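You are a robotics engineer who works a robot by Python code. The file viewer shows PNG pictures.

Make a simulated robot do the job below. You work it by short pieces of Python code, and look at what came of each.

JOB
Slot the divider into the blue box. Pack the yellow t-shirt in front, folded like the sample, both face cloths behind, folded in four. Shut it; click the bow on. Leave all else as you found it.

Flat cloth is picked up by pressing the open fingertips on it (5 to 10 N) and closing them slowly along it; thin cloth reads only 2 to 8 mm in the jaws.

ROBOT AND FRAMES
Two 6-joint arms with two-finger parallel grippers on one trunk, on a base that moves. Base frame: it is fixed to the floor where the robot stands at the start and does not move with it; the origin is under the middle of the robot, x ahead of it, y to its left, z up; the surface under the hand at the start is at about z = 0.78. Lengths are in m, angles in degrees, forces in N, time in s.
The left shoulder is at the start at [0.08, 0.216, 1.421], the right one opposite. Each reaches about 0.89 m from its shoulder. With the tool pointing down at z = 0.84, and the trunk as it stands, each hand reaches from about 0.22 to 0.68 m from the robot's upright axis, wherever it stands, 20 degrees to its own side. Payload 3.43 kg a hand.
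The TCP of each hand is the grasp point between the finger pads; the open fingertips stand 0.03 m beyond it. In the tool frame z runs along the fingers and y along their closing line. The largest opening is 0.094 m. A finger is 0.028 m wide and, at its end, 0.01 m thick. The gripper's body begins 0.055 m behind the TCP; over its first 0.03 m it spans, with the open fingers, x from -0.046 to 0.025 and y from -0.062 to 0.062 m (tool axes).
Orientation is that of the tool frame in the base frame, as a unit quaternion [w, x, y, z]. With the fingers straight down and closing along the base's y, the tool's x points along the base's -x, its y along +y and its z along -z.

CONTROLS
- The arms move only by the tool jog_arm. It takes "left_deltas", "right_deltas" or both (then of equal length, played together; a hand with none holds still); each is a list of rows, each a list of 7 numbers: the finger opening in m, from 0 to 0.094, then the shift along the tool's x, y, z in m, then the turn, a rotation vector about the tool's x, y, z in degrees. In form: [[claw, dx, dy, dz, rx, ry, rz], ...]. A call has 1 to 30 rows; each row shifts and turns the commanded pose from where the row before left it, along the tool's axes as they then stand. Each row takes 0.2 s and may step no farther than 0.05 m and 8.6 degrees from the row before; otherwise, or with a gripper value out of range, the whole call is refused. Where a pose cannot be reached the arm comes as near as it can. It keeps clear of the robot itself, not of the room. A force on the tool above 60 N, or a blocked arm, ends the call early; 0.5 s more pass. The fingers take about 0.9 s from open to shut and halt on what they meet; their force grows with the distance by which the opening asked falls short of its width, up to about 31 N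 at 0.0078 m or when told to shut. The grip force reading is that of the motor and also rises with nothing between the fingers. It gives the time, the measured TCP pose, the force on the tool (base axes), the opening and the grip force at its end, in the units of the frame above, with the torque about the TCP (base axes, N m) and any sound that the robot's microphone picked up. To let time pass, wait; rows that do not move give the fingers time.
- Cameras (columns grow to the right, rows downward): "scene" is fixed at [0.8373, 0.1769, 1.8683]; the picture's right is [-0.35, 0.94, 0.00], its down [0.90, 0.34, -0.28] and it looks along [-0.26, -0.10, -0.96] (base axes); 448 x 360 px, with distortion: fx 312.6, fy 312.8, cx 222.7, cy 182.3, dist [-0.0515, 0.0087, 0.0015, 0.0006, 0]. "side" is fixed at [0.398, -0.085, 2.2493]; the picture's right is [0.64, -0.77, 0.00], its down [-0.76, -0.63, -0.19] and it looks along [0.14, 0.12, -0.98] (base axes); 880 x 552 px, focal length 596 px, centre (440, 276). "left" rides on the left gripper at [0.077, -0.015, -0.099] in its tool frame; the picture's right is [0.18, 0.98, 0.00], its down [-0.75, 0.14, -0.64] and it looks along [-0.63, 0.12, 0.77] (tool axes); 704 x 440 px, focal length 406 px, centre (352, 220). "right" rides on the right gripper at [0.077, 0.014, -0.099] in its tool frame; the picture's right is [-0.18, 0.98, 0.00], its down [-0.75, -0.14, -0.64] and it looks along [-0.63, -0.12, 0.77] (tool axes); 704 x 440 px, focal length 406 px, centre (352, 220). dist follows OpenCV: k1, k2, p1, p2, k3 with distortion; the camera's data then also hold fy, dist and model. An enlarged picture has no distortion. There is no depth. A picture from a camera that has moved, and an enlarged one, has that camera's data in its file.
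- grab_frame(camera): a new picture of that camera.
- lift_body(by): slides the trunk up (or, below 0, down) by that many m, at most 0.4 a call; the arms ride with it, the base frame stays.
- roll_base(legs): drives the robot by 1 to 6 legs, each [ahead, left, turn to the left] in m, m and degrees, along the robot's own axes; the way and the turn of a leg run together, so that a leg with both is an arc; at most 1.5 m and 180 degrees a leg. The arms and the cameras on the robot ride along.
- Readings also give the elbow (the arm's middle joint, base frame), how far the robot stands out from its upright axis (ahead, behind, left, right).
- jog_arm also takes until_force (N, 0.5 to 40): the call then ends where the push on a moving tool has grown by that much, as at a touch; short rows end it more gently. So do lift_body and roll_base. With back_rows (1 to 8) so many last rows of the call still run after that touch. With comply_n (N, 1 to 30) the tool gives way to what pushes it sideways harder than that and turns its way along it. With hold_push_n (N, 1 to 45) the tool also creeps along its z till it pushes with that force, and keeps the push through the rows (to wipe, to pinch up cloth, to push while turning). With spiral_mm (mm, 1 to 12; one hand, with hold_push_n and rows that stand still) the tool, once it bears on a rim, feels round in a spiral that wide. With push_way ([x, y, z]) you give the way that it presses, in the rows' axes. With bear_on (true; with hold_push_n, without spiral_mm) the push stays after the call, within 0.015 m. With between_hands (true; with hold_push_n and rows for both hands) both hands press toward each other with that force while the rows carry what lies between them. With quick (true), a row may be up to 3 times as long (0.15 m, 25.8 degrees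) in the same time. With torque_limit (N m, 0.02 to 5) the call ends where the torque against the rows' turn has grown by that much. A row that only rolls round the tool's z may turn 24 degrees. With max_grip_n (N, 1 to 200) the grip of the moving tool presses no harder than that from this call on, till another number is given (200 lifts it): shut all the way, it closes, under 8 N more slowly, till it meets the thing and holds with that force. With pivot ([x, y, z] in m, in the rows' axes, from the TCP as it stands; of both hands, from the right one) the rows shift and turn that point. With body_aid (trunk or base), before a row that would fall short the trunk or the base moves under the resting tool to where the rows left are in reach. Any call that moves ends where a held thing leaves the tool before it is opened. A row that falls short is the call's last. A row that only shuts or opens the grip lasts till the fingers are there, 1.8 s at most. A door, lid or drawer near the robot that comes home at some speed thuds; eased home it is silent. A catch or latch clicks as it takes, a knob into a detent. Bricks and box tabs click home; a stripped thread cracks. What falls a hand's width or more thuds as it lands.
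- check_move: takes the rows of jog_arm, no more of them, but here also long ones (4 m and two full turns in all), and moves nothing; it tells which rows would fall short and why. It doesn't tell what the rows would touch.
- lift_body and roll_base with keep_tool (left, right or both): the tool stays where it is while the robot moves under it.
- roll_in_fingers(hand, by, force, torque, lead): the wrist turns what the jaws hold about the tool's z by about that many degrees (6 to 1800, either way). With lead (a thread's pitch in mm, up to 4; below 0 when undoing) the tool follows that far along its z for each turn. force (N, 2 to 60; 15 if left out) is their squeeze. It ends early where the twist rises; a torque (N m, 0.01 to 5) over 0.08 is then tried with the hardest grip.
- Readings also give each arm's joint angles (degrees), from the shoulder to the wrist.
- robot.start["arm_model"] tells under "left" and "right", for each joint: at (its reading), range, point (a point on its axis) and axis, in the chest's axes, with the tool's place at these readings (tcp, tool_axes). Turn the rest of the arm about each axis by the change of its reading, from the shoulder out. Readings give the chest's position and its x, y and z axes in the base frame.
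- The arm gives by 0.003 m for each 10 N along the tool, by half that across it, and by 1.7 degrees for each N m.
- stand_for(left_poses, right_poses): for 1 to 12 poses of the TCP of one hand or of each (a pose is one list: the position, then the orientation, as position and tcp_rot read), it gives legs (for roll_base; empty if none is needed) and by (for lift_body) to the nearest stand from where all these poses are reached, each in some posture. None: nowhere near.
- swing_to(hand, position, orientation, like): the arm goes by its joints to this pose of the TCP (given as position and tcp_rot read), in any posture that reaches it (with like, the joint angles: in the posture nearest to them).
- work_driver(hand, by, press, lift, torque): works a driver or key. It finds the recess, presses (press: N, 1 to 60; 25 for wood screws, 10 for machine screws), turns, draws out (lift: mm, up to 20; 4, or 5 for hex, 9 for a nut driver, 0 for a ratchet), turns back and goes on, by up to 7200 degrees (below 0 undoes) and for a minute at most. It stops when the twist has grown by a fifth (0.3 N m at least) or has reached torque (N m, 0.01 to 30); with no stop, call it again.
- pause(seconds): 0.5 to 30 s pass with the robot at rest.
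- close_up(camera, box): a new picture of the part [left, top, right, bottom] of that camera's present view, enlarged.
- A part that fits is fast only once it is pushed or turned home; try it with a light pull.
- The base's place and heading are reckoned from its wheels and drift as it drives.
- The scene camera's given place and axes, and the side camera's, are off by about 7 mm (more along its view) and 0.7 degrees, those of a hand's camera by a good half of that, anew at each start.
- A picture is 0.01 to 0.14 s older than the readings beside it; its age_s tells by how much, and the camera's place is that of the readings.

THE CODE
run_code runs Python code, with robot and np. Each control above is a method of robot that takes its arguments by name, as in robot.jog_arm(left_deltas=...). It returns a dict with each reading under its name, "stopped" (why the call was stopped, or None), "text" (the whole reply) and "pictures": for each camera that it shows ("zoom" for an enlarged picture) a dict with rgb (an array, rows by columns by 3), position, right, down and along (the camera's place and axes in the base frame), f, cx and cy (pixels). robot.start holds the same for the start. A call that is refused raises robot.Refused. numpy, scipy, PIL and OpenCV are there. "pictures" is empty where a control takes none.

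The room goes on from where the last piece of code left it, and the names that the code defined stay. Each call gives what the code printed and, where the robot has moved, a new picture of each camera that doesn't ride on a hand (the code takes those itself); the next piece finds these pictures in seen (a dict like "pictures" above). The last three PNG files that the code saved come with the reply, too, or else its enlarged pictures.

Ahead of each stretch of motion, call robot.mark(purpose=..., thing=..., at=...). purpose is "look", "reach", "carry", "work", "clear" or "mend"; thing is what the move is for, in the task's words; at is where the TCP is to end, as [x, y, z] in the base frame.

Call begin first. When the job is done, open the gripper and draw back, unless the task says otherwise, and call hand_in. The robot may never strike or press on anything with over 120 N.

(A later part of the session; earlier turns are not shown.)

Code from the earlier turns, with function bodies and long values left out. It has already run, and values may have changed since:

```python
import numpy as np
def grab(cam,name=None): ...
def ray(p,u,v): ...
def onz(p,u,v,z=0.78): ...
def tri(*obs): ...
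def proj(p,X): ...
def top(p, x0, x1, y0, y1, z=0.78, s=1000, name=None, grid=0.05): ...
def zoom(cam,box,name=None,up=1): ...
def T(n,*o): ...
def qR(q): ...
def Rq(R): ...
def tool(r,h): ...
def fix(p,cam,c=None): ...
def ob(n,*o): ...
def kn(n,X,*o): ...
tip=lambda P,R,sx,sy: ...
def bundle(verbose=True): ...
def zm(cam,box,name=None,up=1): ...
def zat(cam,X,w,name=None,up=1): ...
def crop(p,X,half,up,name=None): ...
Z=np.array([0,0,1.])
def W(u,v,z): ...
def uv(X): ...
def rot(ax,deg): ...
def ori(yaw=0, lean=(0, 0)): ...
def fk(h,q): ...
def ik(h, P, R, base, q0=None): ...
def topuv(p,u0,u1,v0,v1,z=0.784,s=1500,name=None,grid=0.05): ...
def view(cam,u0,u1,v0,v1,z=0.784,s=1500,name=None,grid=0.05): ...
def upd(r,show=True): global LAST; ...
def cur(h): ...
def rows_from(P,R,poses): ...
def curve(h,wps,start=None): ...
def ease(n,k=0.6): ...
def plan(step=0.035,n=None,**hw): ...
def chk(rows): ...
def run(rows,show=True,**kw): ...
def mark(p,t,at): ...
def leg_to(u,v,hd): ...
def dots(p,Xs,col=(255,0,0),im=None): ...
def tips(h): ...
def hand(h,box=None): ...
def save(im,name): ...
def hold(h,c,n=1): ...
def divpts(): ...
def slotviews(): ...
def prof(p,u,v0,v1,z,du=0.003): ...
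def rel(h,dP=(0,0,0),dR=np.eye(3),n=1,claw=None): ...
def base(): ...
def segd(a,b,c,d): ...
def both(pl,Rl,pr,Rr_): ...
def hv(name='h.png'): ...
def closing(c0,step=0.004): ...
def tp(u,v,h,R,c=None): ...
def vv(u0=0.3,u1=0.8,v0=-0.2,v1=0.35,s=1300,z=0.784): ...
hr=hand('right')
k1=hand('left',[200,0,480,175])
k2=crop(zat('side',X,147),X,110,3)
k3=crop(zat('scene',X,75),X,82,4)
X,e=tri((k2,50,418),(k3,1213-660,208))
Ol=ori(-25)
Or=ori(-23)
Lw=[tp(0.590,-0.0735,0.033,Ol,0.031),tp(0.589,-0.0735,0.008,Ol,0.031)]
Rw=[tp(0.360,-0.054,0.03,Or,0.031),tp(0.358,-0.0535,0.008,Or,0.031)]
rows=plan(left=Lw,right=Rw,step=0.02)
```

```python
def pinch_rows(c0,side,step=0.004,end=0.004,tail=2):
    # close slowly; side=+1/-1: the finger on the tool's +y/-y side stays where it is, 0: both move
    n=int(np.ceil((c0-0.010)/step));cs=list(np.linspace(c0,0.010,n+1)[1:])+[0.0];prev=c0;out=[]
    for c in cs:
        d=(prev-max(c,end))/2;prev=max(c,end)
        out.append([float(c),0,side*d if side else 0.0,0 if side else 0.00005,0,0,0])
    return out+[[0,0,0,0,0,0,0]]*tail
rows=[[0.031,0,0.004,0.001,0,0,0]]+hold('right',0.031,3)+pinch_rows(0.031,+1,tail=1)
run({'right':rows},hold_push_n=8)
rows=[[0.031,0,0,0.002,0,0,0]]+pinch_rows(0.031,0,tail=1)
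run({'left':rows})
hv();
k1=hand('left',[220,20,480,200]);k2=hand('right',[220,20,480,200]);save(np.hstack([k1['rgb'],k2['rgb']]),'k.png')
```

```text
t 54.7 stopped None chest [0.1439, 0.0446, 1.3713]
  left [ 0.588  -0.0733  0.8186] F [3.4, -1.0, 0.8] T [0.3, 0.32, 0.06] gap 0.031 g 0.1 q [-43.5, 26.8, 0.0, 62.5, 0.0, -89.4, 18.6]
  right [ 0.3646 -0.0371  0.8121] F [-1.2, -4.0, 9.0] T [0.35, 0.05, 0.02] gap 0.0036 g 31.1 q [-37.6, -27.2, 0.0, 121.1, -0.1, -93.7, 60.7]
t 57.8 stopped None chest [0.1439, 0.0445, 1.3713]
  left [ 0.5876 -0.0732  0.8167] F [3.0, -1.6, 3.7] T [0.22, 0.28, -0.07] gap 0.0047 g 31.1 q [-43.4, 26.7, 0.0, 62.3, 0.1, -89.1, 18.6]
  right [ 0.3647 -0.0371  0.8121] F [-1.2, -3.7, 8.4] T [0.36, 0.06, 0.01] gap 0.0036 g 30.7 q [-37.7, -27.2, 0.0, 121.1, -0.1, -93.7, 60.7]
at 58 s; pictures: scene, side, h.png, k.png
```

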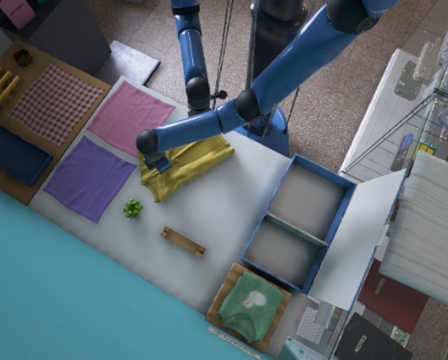

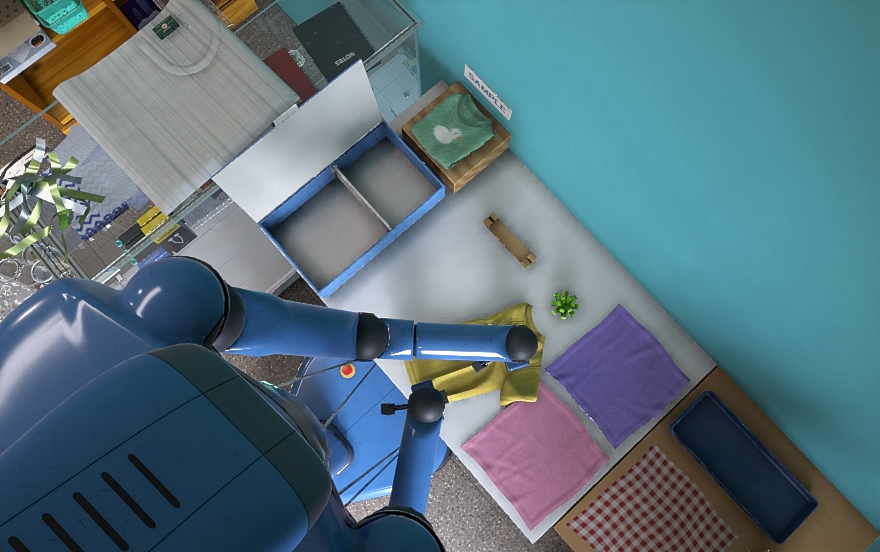

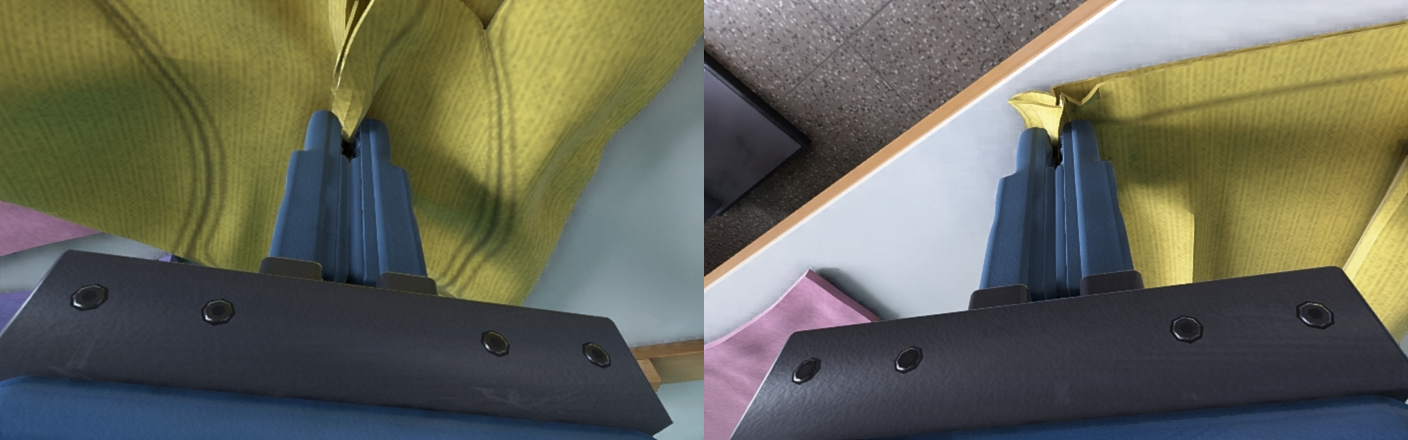

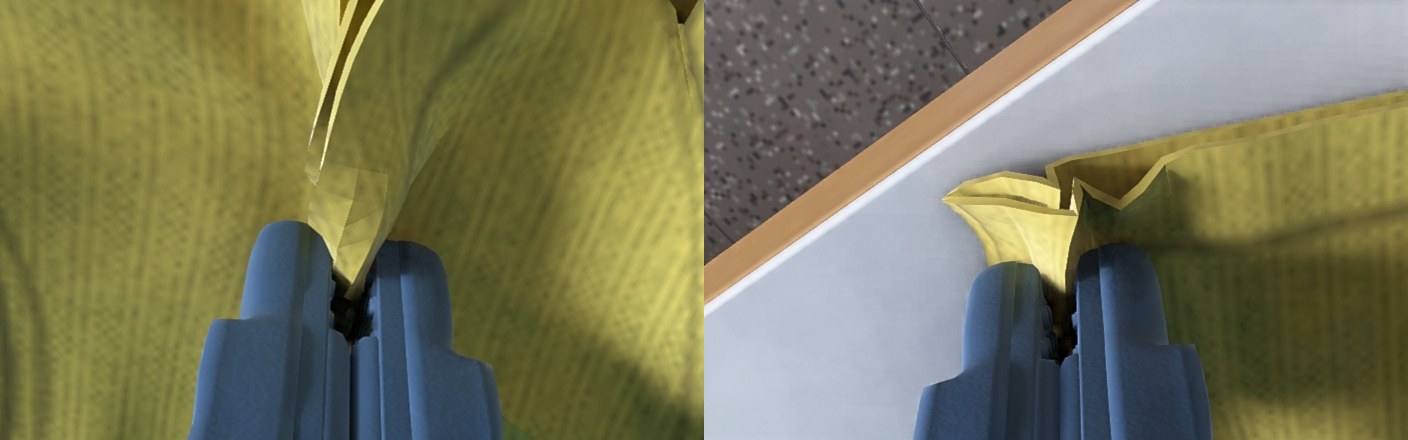

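```python
mark('mend','yellow t-shirt',W(0.60,0.26,0.82))
rows=plan(left=[tp(0.59,-0.065,0.03,Ol),tp(0.596,-0.035,0.05,ori(-20))],n=6);run(rows)
hv();vv()
```

```text
t 60.0 stopped None chest [0.144, 0.0445, 1.3713]
  left [ 0.5972 -0.0356  0.8594] F [1.8, -0.3, 1.4] T [0.07, 0.23, 0.02] gap 0.0043 g 30.9 q [-39.6, 22.9, 0.0, 76.0, -0.3, -98.8, 19.3]
  right [ 0.3647 -0.0371  0.8121] F [-1.3, -3.5, 8.6] T [0.38, 0.05, 0.02] gap 0.0036 g 31.0 q [-37.7, -27.2, 0.0, 121.1, -0.1, -93.7, 60.7]
at 60 s; pictures: scene, side, h.png, v.png
```

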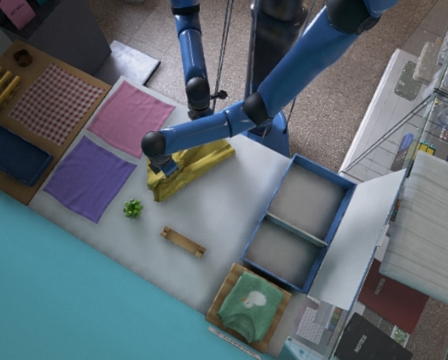

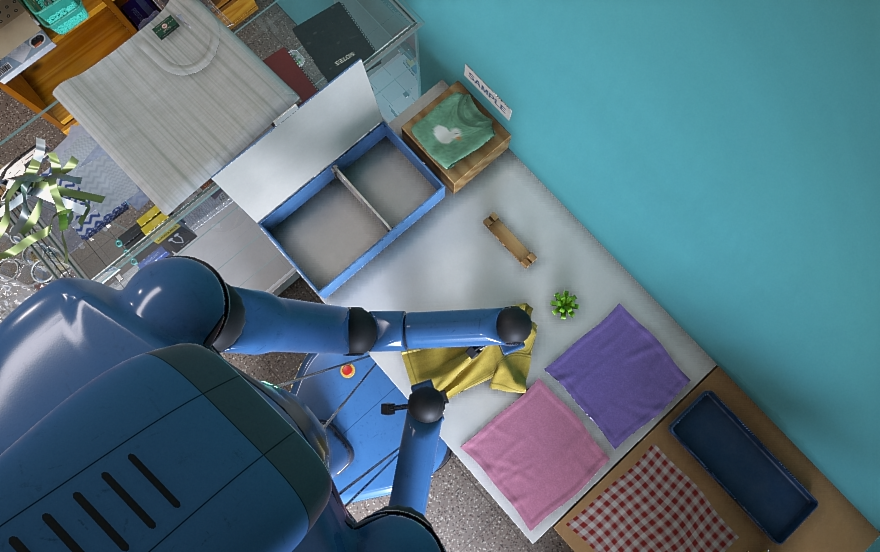

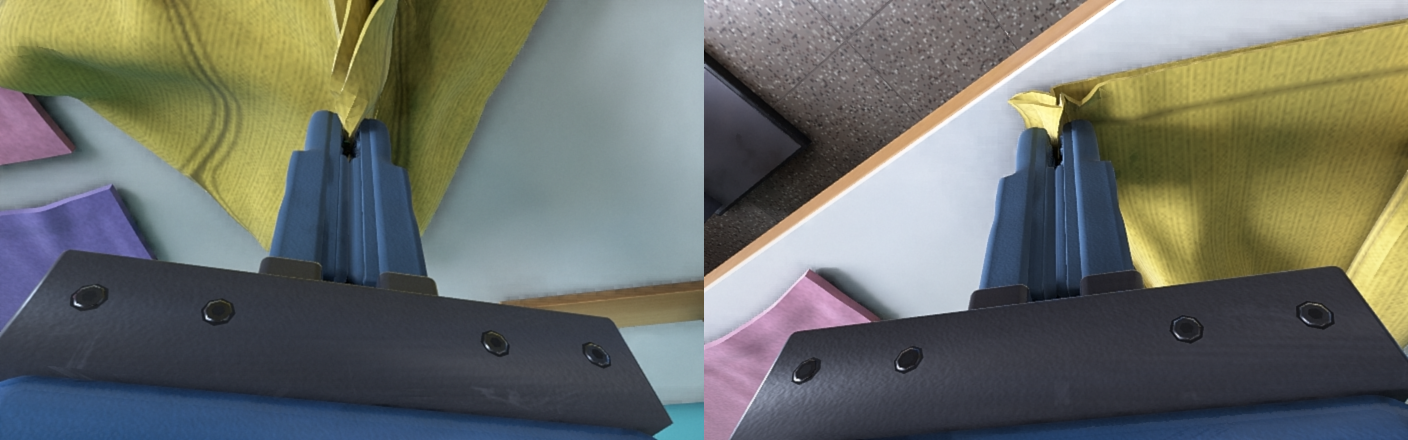

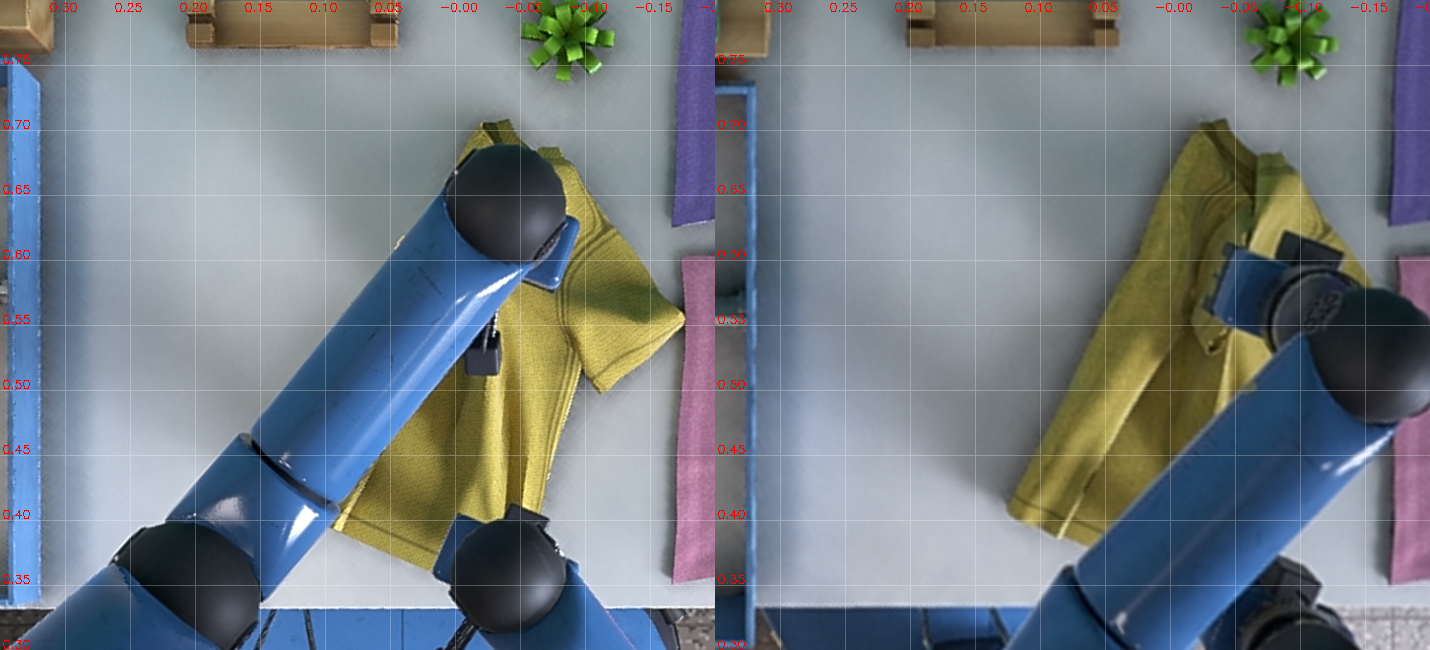

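```python
rows=plan(left=[tp(0.592,-0.055,0.036,ori(-23)),tp(0.587,-0.073,0.014,Ol)],n=5)
rows['left']+=hold('left',0.02,1)
run(rows,show=False)
rows=plan(left=[tp(0.587,-0.073,0.04,Ol,0.02),tp(0.575,0.0,0.075,ori(20),0.06),tp(0.56,0.06,0.07,ori(65),0.09)],step=0.03);chk(rows);run(rows)
hv();vv()
```

```text
every row is in reach
t 65.2 stopped None chest [0.144, 0.0446, 1.3713]
  left [0.5603 0.0605 0.8797] F [3.3, 0.4, -0.3] T [-0.09, 0.33, 0.01] gap 0.0896 g 0.1 q [-32.4, 9.2, 0.0, 99.2, 0.1, -108.2, 97.4]
  right [ 0.3647 -0.037   0.8121] F [-1.0, -3.6, 8.4] T [0.37, 0.07, 0.02] gap 0.0036 g 30.9 q [-37.7, -27.2, 0.0, 121.1, -0.1, -93.7, 60.7]
at 65 s; pictures: scene, side, h.png, v.png
```

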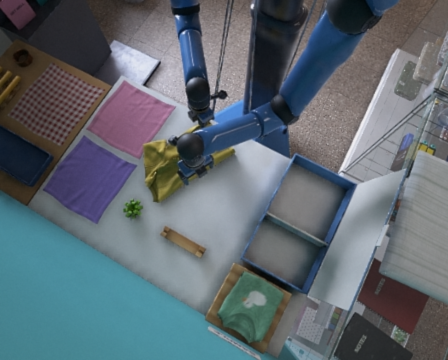

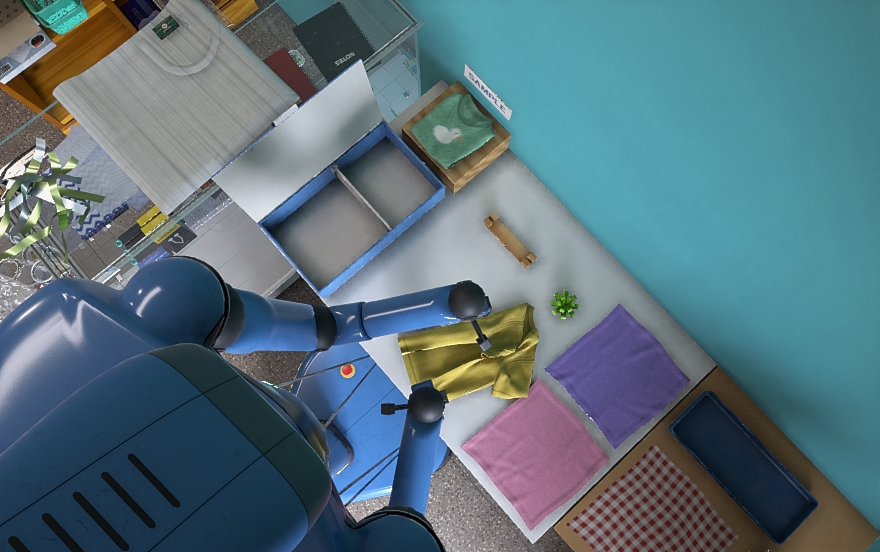

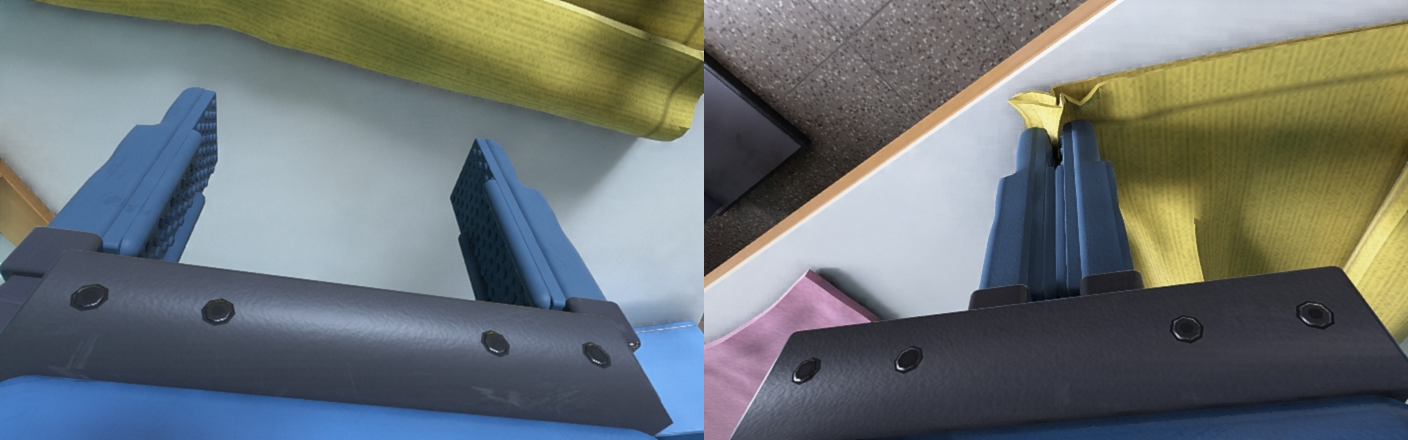

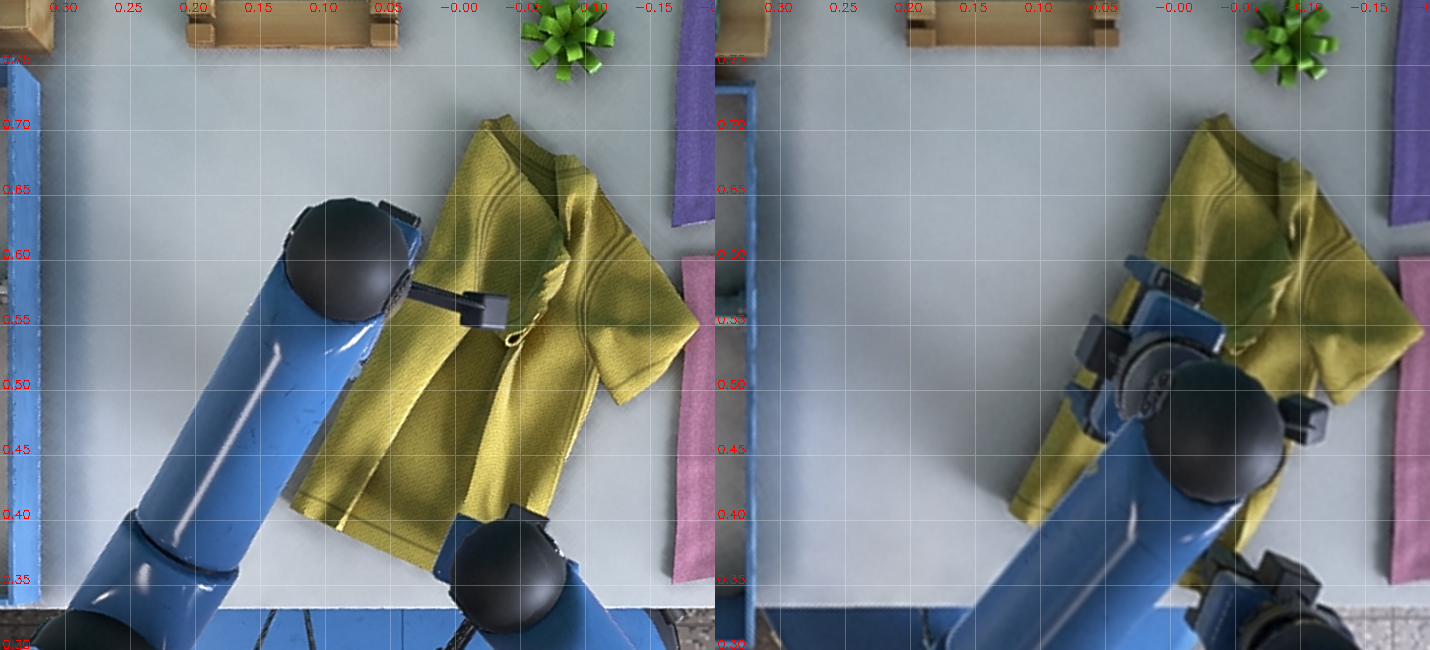

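```python
Op=ori(63.5)
rows=plan(left=[tp(0.60,0.012,0.035,Op),tp(0.6058,0.0073,0.012,Op)],step=0.02);run(rows,show=False)
run({'left':hold('left',0.09,5)},hold_push_n=6)
hz=cur('left')[0][2]-0.81;print(hz)
# swing the pressed point about the hem, ending square
Lw=[];Rw=[]
for f in (0.33,0.66,1.0):
    an=np.radians(-26.5*(1-f));e1=np.array([np.cos(an),np.sin(an)]);e2=np.array([-e1[1],e1[0]])
    H=np.array([0.408,0.126])*(1-f)+np.array([0.364,0.147])*f
    p=H+0.23*e1-0.018*e2;Lw.append(tp(*p,hz-0.0015,ori(90+np.degrees(an))))
    q=H+(0.034-0.007*f)*e1-(0.165+0.014*f)*e2;Rw.append(tp(*q,0.005,ori(-23*(1-f))))
print([uv(w[0]) for w in Lw],[uv(w[0]) for w in Rw])
Lw=[(w[0]+[0,0,0.0015],)+w[1:] for w in Lw]
rows=plan(left=Lw,right=Rw,n=14);chk(rows);run(rows)
hv();vv()
```

```text
t 68.0 stopped None chest [0.1432, 0.0448, 1.3714]
  left [0.6059 0.007  0.815 ] F [-0.4, 0.9, 5.7] T [0.04, 0.03, 0.15] gap 0.0896 g 0.1 q [-34.8, 19.8, 0.0, 72.6, 0.3, -92.6, 98.5]
  right [ 0.3646 -0.0369  0.8121] F [-0.2, -4.1, 8.6] T [0.34, 0.05, 0.02] gap 0.0036 g 31.5 q [-37.7, -27.1, 0.0, 121.1, -0.2, -93.6, 60.7]
0.004999999999999893
[array([0.607 , 0.0456, 0.8135]), array([0.6033, 0.0861, 0.8135]), array([0.594 , 0.129 , 0.8135])] [array([ 0.3719, -0.0383,  0.815 ]), array([ 0.3807, -0.0368,  0.815 ]), array([ 0.391, -0.032,  0.815])]
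every row is in reach
t 71.1 stopped None chest [0.1438, 0.0443, 1.3713]
  left [0.5943 0.1286 0.8151] F [1.8, -3.2, 6.5] T [0.22, 0.12, 0.05] gap 0.0896 g 0.3 q [-21.6, 7.9, 0.0, 89.2, 0.2, -96.8, 111.4]
  right [ 0.3908 -0.0324  0.8125] F [-0.7, -0.5, 1.2] T [0.06, -0.1, 0.01] gap 0.0036 g 31.3 q [-34.3, -23.0, 0.0, 118.6, 0.0, -95.8, 34.3]
at 71 s; pictures: scene, side, h.png, v.png
```

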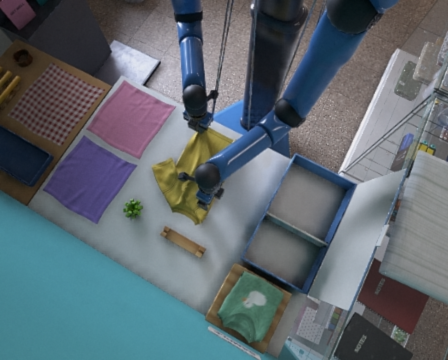

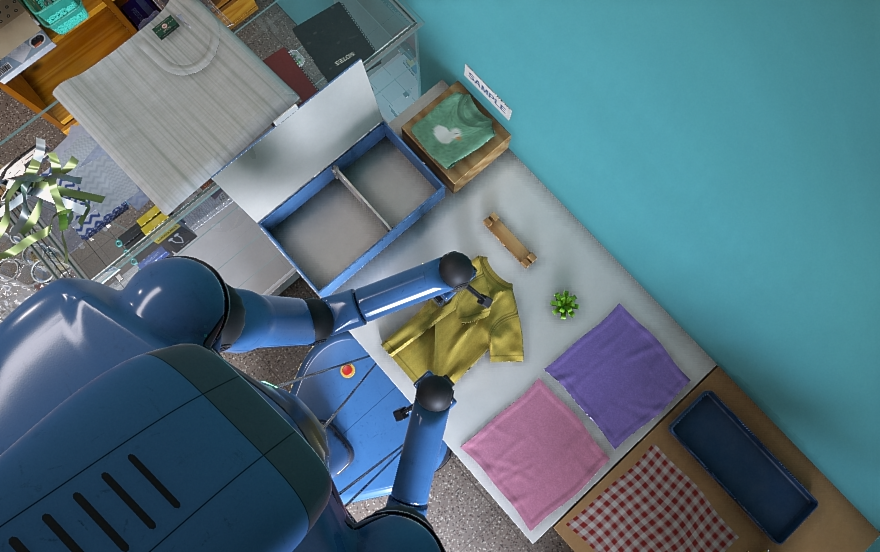

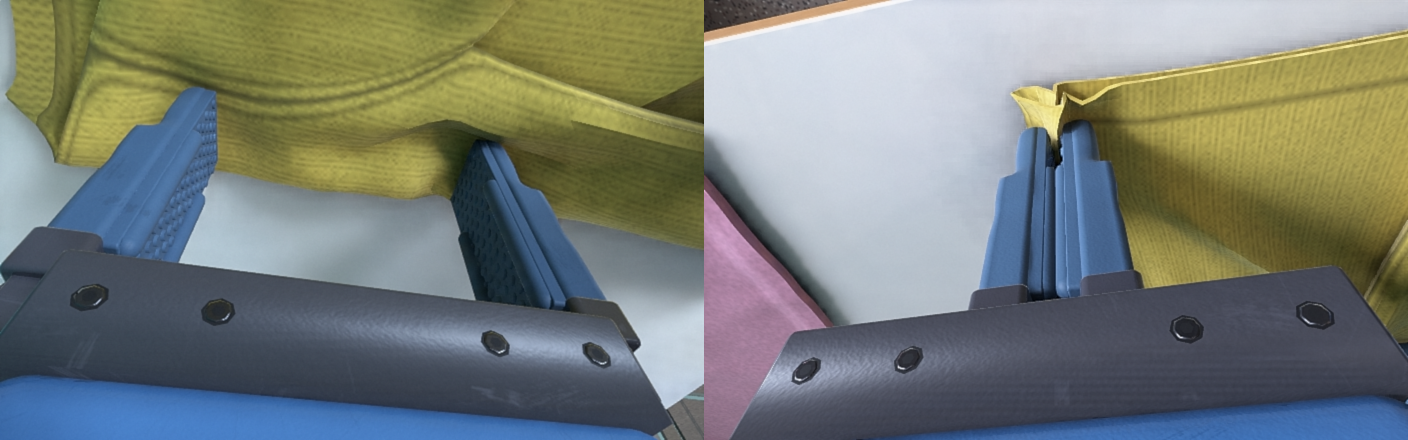

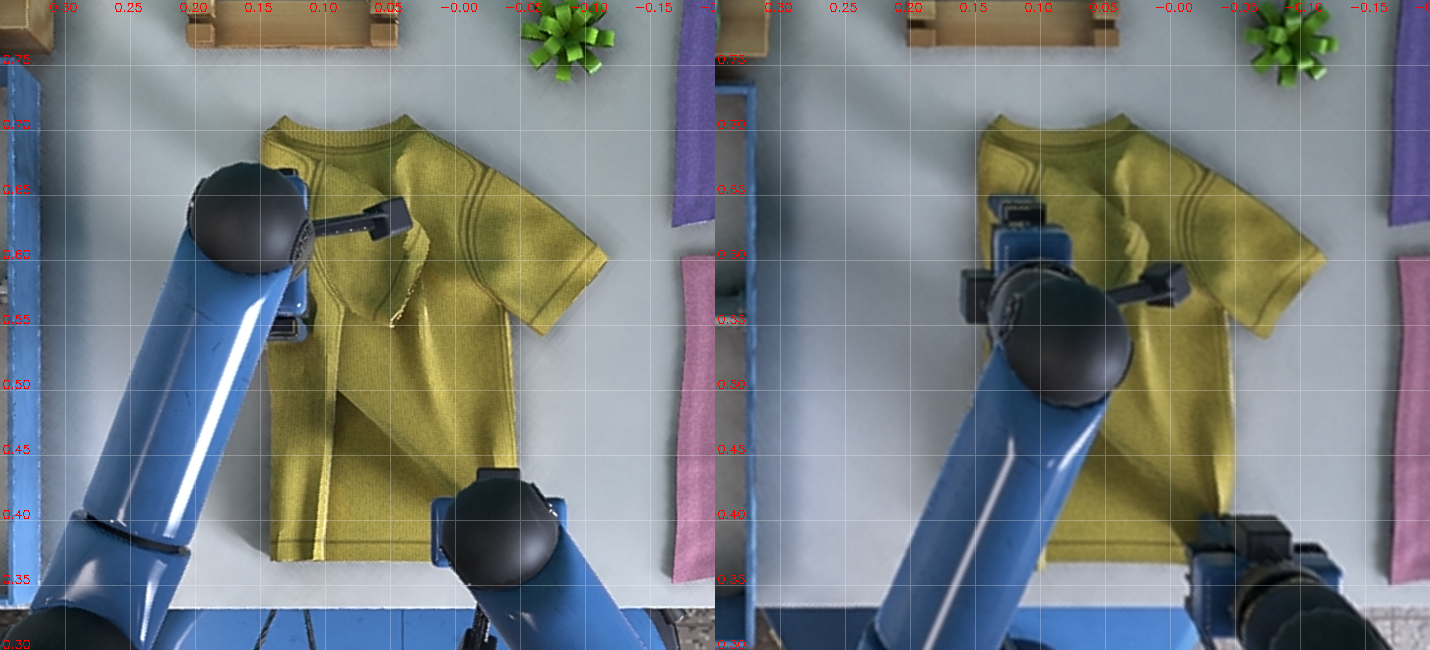

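```python
Oc=ori(-38)
mark('reach','yellow t-shirt',tp(0.589,-0.085,0.003,Oc)[0])
rows=plan(left=[tp(0.594,0.129,0.035,ori(90)),tp(0.592,0.03,0.07,ori(25),0.05),tp(0.589,-0.075,0.05,ori(-30),0.029),tp(0.589,-0.085,0.03,Oc,0.029)],step=0.03);chk(rows);run(rows)
hl,hr=hv();vv()
```

```text
every row is in reach
t 76.2 stopped None chest [0.1444, 0.0445, 1.3713]
  left [ 0.5897 -0.0845  0.836 ] F [0.8, 1.8, 1.8] T [-0.2, 0.19, 0.0] gap 0.0295 g 0.1 q [-44.3, 28.3, 0.0, 63.2, -0.2, -91.8, 6.7]
  right [ 0.3911 -0.0323  0.8125] F [-1.1, -0.5, 1.7] T [0.04, -0.1, 0.02] gap 0.0036 g 31.3 q [-34.3, -23.0, 0.0, 118.6, 0.0, -95.8, 34.3]
at 76 s; pictures: scene, side, h.png, v.png
```

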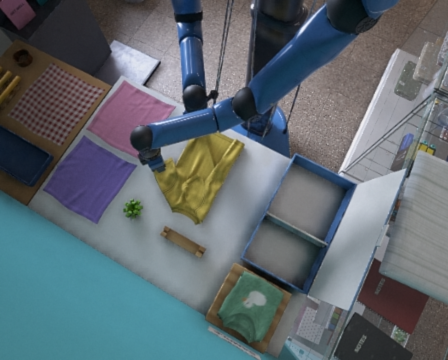

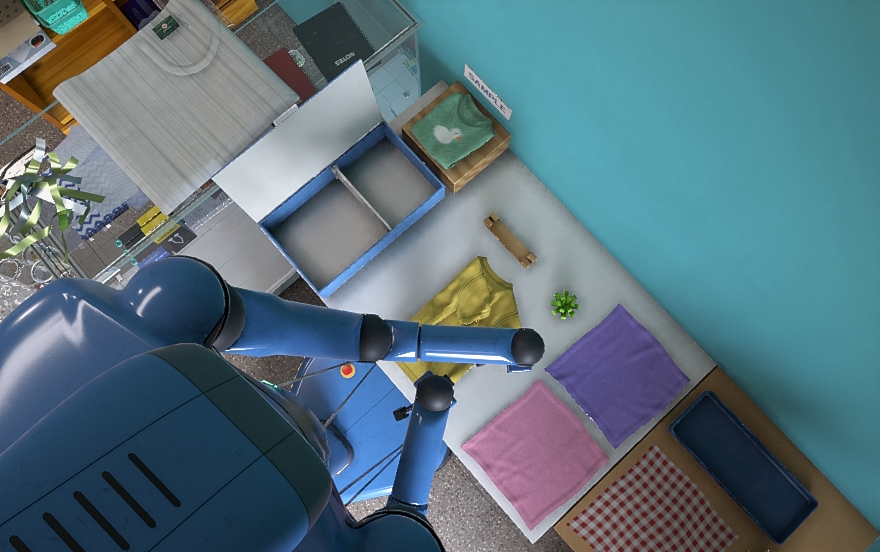

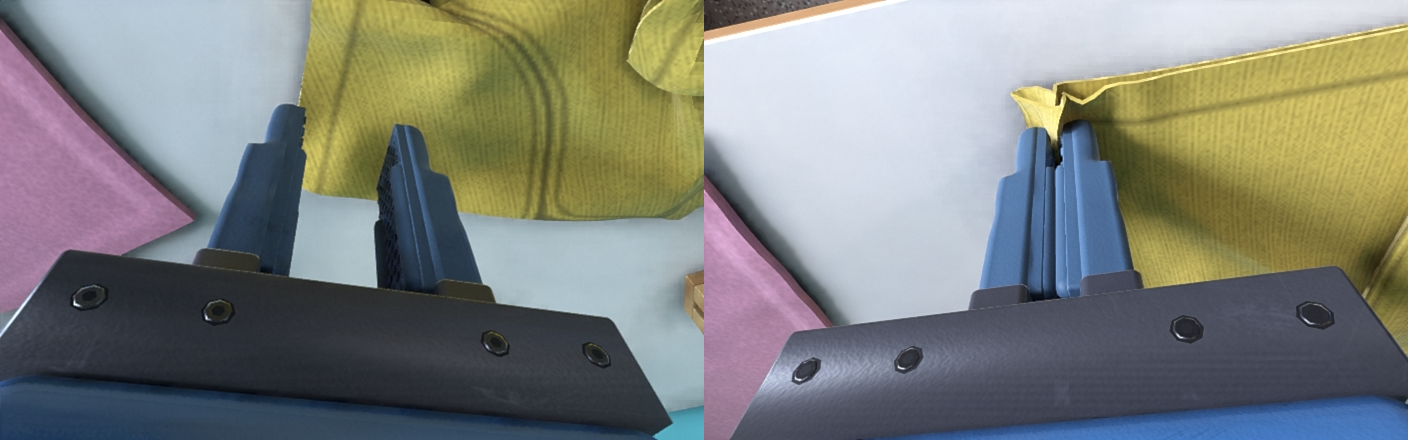

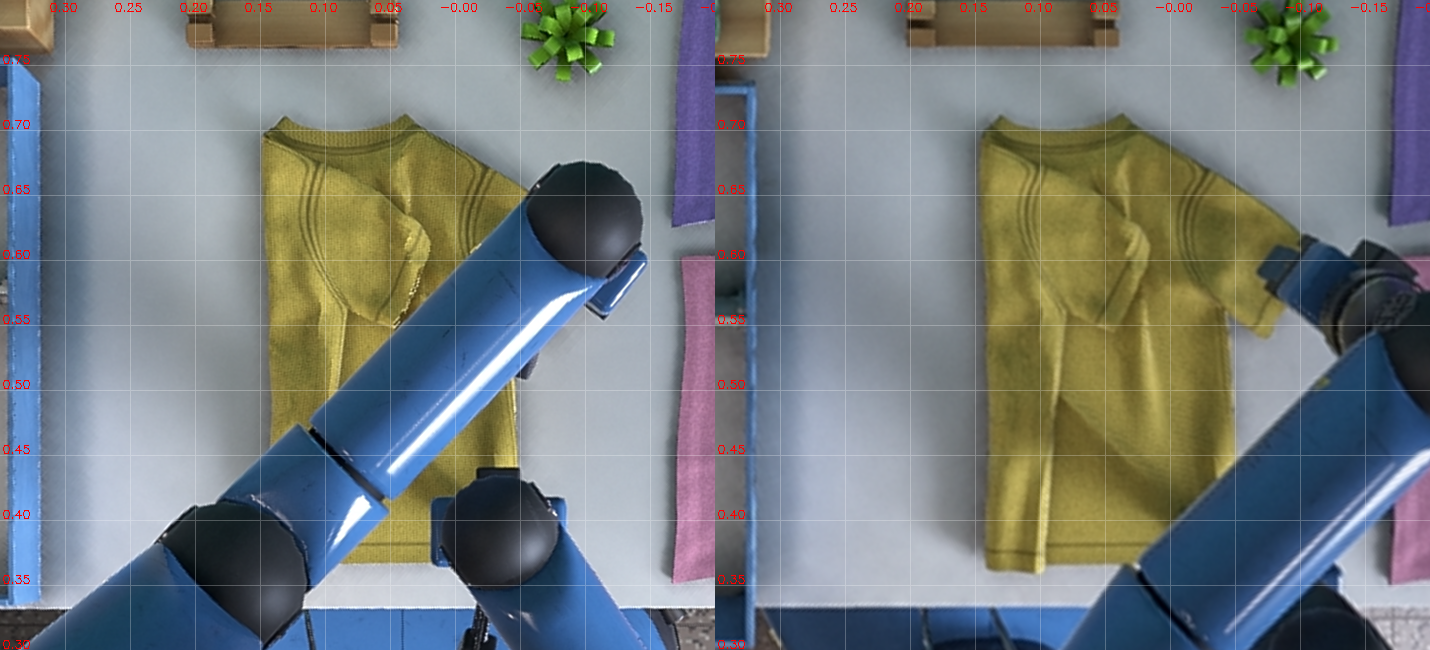

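```python
A=onz(hl,311,2,0.784);B=onz(hl,302,188,0.784);print(uv(A),uv(B))
d=(B-A)/np.linalg.norm(B-A);n_in=np.cross(Z,d);yaw=np.degrees(np.arctan2(uv(d)[1],uv(d)[0]));print(yaw)
Cc=uv(B-d*0.028+n_in*(0.0145+0.0035));print(Cc)
Oc=ori(yaw)
run(plan(left=[tp(Cc[0],Cc[1],0.009,Oc)],step=0.012),show=False)
mark('work','yellow t-shirt',tp(Cc[0],Cc[1],0.003,Oc)[0])
run({'left':hold('left',0.029,4)+pinch_rows(0.029,0,tail=1)},hold_push_n=8)
hl,hr=hv();vv()
```

```text
[ 0.546  -0.0735  0.784 ] [ 0.61   -0.1163  0.784 ]
-33.80809557405248
[ 0.5967 -0.0858  0.784 ]
t 85.9 stopped None chest [0.1437, 0.0447, 1.3713]
  left [ 0.5972 -0.0872  0.8131] F [2.2, 0.0, 7.9] T [-0.19, 0.31, -0.02] gap 0.0032 g 8.3 q [-43.9, 30.2, 0.0, 55.8, 0.0, -85.9, 9.9]
  right [ 0.3908 -0.0323  0.8125] F [-0.2, -0.6, 1.5] T [0.05, -0.11, 0.02] gap 0.0036 g 31.3 q [-34.3, -23.0, 0.0, 118.6, 0.0, -95.7, 34.3]
at 86 s; pictures: scene, side, h.png, v.png
```

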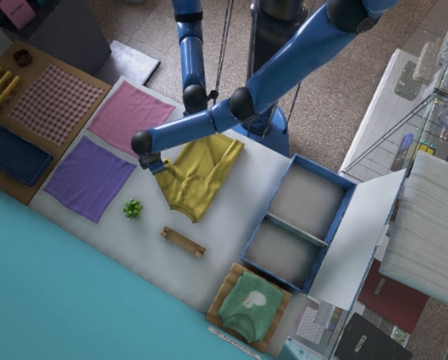

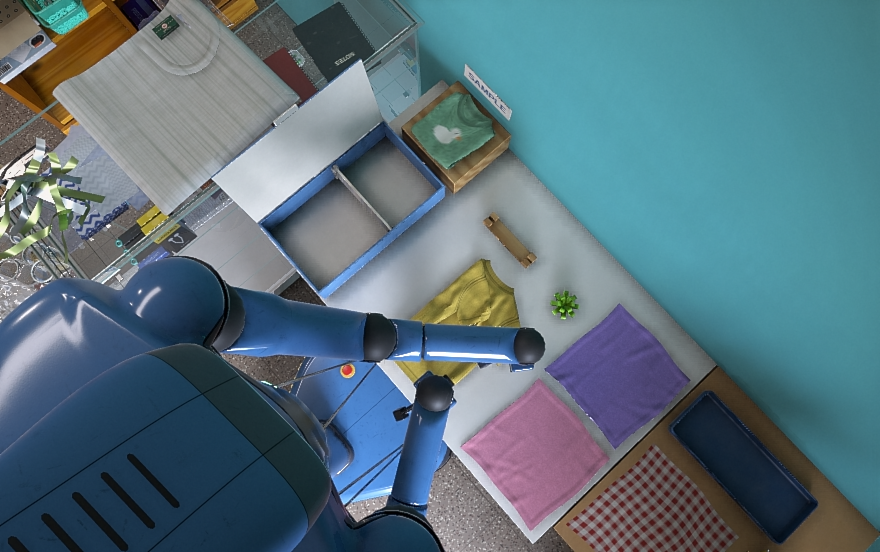

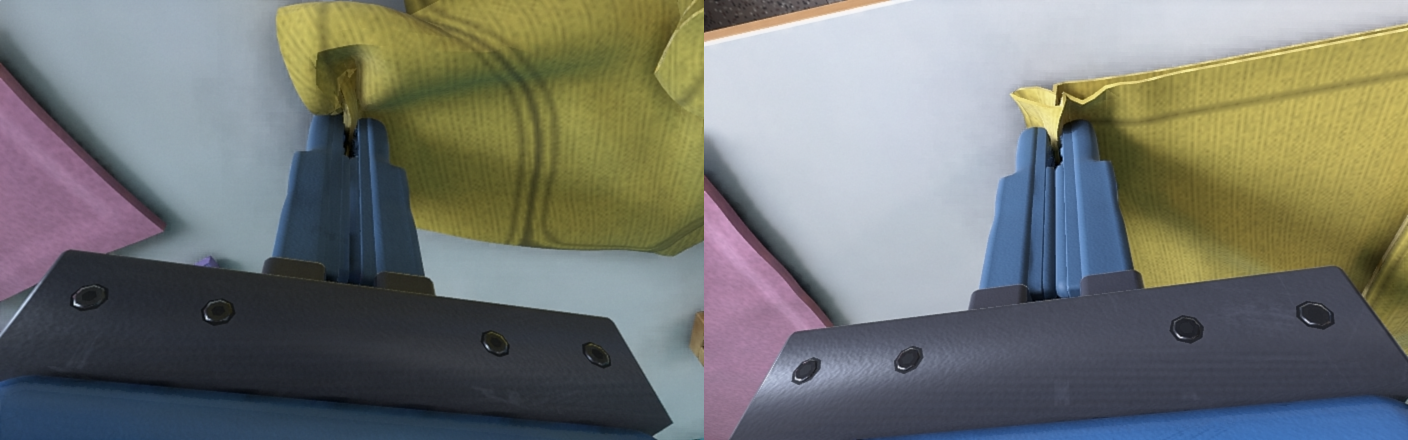

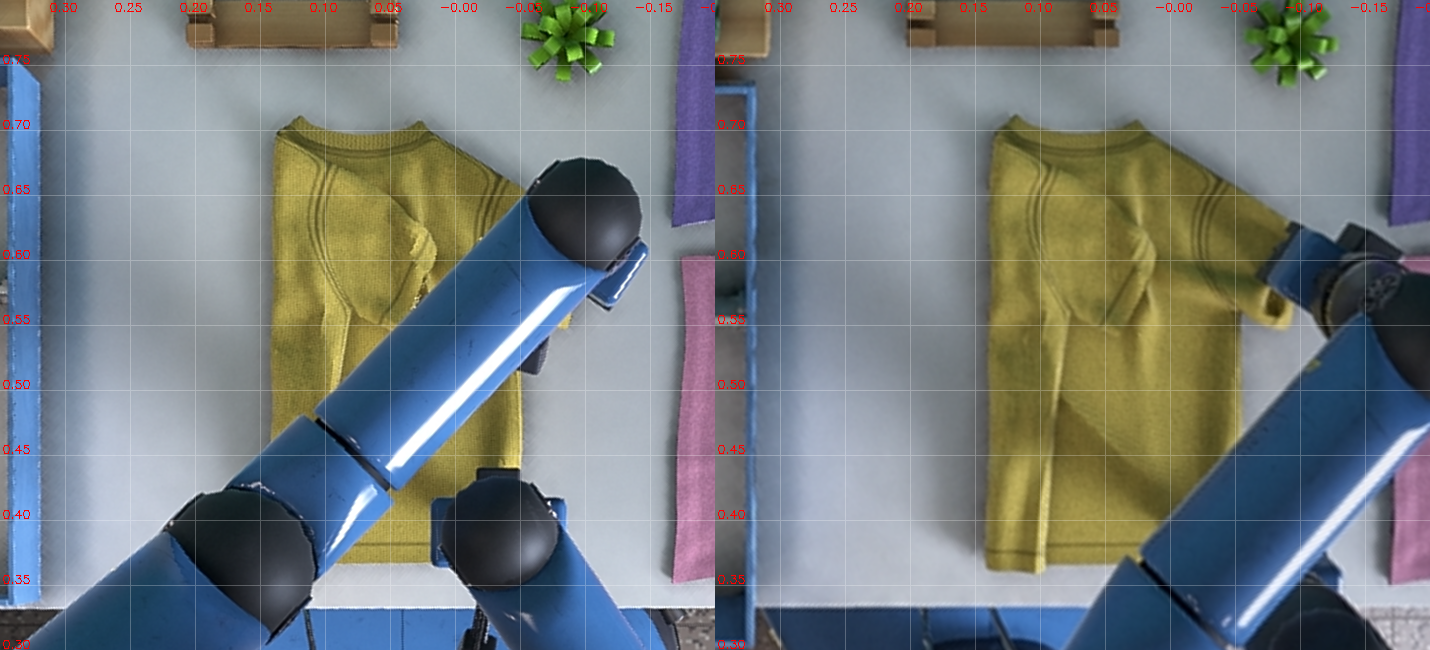

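```python
Rw=[tp(0.391,-0.029,0.016,ori(0,(0,-2))),tp(0.391,-0.015,0.028,ori(0,(0,-8))),tp(0.391,0.002,0.028,ori(0,(0,-16))),tp(0.391,0.014,0.016,ori(0,(0,-23)))]
Lw=[tp(0.597,-0.074,0.04,ori(-28,(0,-2))),tp(0.598,-0.022,0.072,ori(-5,(0,-10))),tp(0.599,0.032,0.058,ori(20,(0,-20))),tp(0.599,0.062,0.022,ori(32,(0,-28)))]
both(uv(Lw[-1][0]),Lw[-1][1],uv(Rw[-1][0]),Rw[-1][1]);both(uv(Lw[1][0]),Lw[1][1],uv(Rw[1][0]),Rw[1][1])
rows=plan(left=Lw,right=Rw,n=16);chk(rows)
mark('work','yellow t-shirt',Lw[-1][0])
run(rows)
hl,hr=hv();vv()
```

```text
[-16.   7.   0.  89.  27. -88.  48.] 0.0 [ -55.   -8.    0.  105.  -14. -115.   52.] 3.9 gap 0.123
[-34.  18.   0.  87.   8. -99.  31.] 0.0 [ -44.  -18.    0.  119.   -6. -107.   42.] 0.0 gap 0.119
every row is in reach
t 90.1 stopped None chest [0.1447, 0.0446, 1.3713]
  left [0.5976 0.0776 0.8243] F [1.6, 0.6, 1.9] T [0.19, 0.03, 0.1] gap 0.0029 g 7.5 q [-15.7, 6.5, 0.0, 88.6, 26.5, -87.7, 48.4]
  right [0.392  0.0234 0.8232] F [-0.5, -2.2, 1.6] T [0.35, 0.0, 0.23] gap 0.0036 g 31.2 q [-54.9, -8.0, 0.0, 105.8, -13.5, -115.2, 50.4]
at 90 s; pictures: scene, side, h.png, v.png
```

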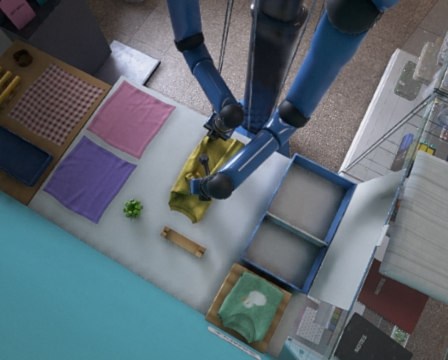

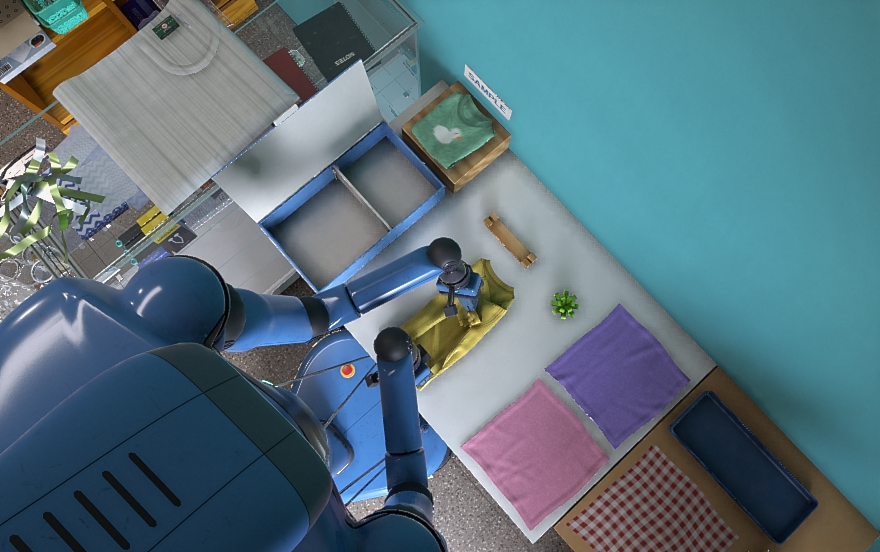

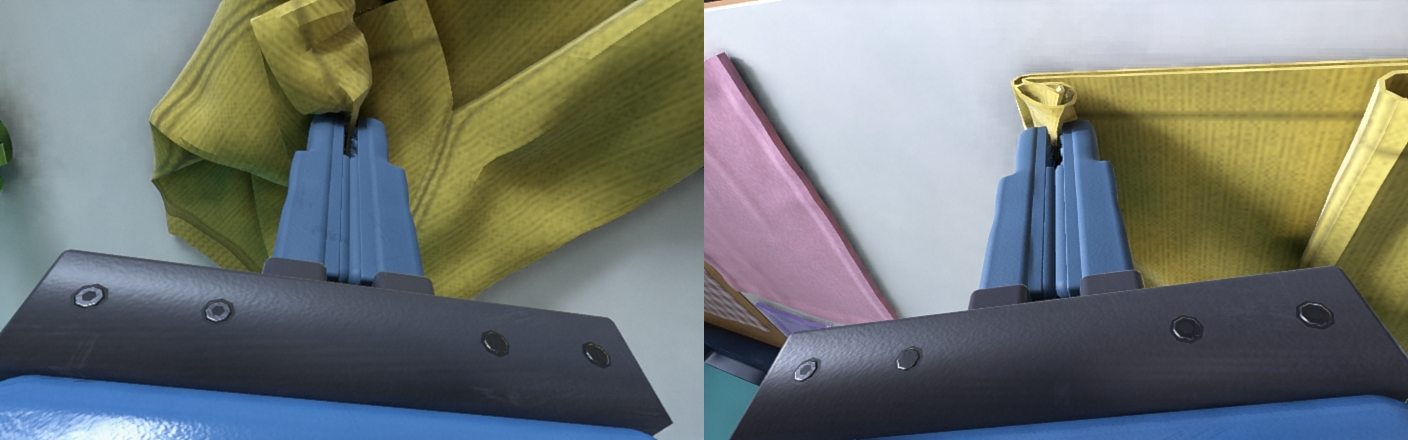

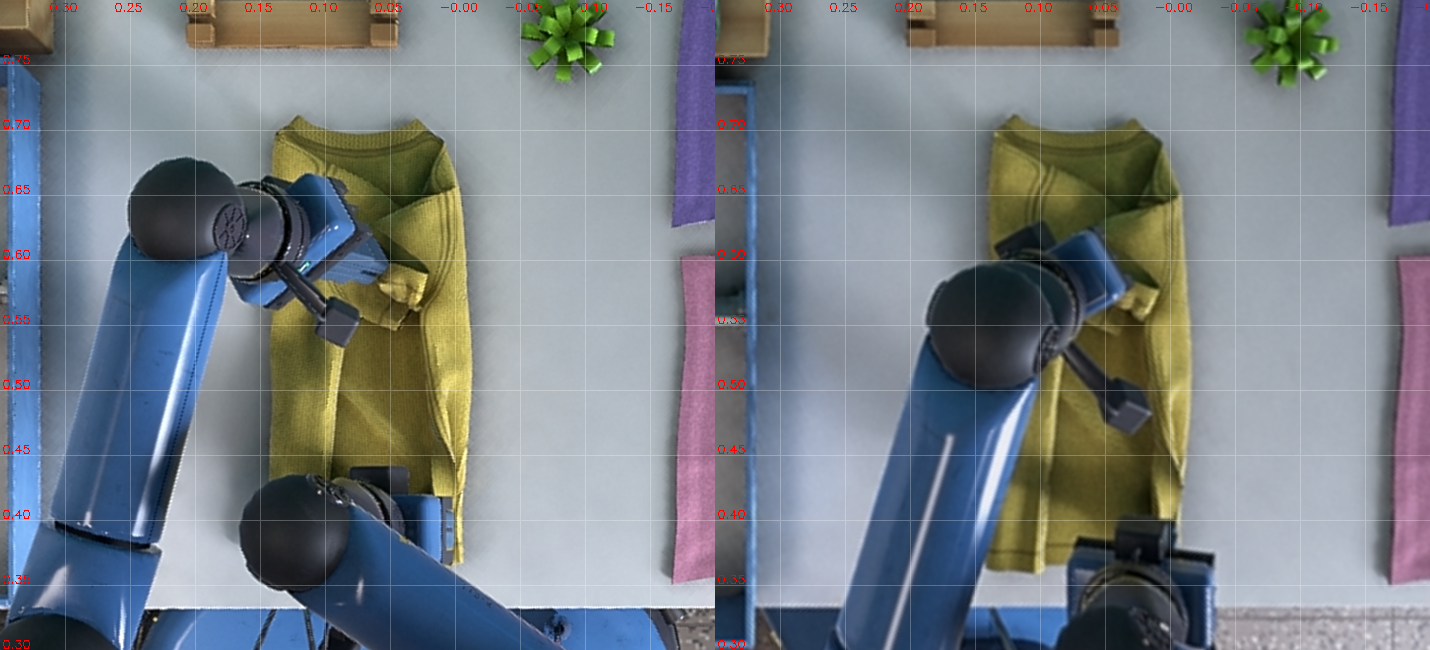

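```python
Ol=ori(15,(0,-28));Or=ori(0,(0,-22))
rows=plan(left=[tp(0.610,0.076,0.024,Ol)],right=[tp(0.391,0.017,0.017,Or)],n=4)
rows['left']+=hold('left',0.022,1);rows['right']+=hold('right',0.024,1)
run(rows)
hv('h0.png')
mark('clear','yellow t-shirt',W(0.62,0.13,0.89))
Rw=[tp(0.391,0.030,0.023,ori(0,(0,-18)),0.024),tp(0.392,0.042,0.04,ori(0,(0,-10)),0.028),tp(0.42,0.01,0.07,ori(0,(0,0)),0.03)]
Lw=[tp(0.611,0.094,0.031,Ol,0.022),tp(0.615,0.125,0.052,ori(10,(0,-20)),0.03),tp(0.63,0.17,0.08,ori(0,(0,-10)),0.035)]
rows=plan(left=Lw,right=Rw,n=8);chk(rows);run(rows)
hv();vv()
```

```text
t 91.2 stopped None chest [0.1447, 0.0445, 1.3713]
  left [0.6072 0.0884 0.8296] F [3.6, 0.0, 0.3] T [0.19, 0.49, -0.3] gap 0.0029 g 7.2 q [-13.6, 7.1, 0.0, 88.5, 27.2, -88.4, 33.1]
  right [0.3908 0.025  0.8229] F [-0.3, -2.6, 1.1] T [0.39, 0.03, 0.22] gap 0.0036 g 31.4 q [-55.6, -8.0, 0.0, 105.7, -13.8, -115.1, 51.6]
  !! right hand out of reach, approached as far as the arm can: row 3 (row 3: joint 5 at its end (1 is at the shoulder); short by 0.003 m and 0.0 degrees)
every row is in reach
t 93.7 stopped None chest [0.1447, 0.0446, 1.3713]
  left [0.6309 0.1746 0.8891] F [1.3, -0.4, -0.2] T [-0.01, 0.09, 0.08] gap 0.036 g 0.0 q [-9.5, 11.4, 0.0, 97.5, 10.4, -107.0, 13.0]
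  right [0.4203 0.0104 0.8799] F [0.1, 0.5, -0.4] T [-0.09, 0.1, 0.09] gap 0.0292 g 0.1 q [-38.4, -13.8, 0.0, 123.9, 0.1, -110.1, 38.3]
at 94 s; pictures: scene, side, h0.png, h.png, v.png
```

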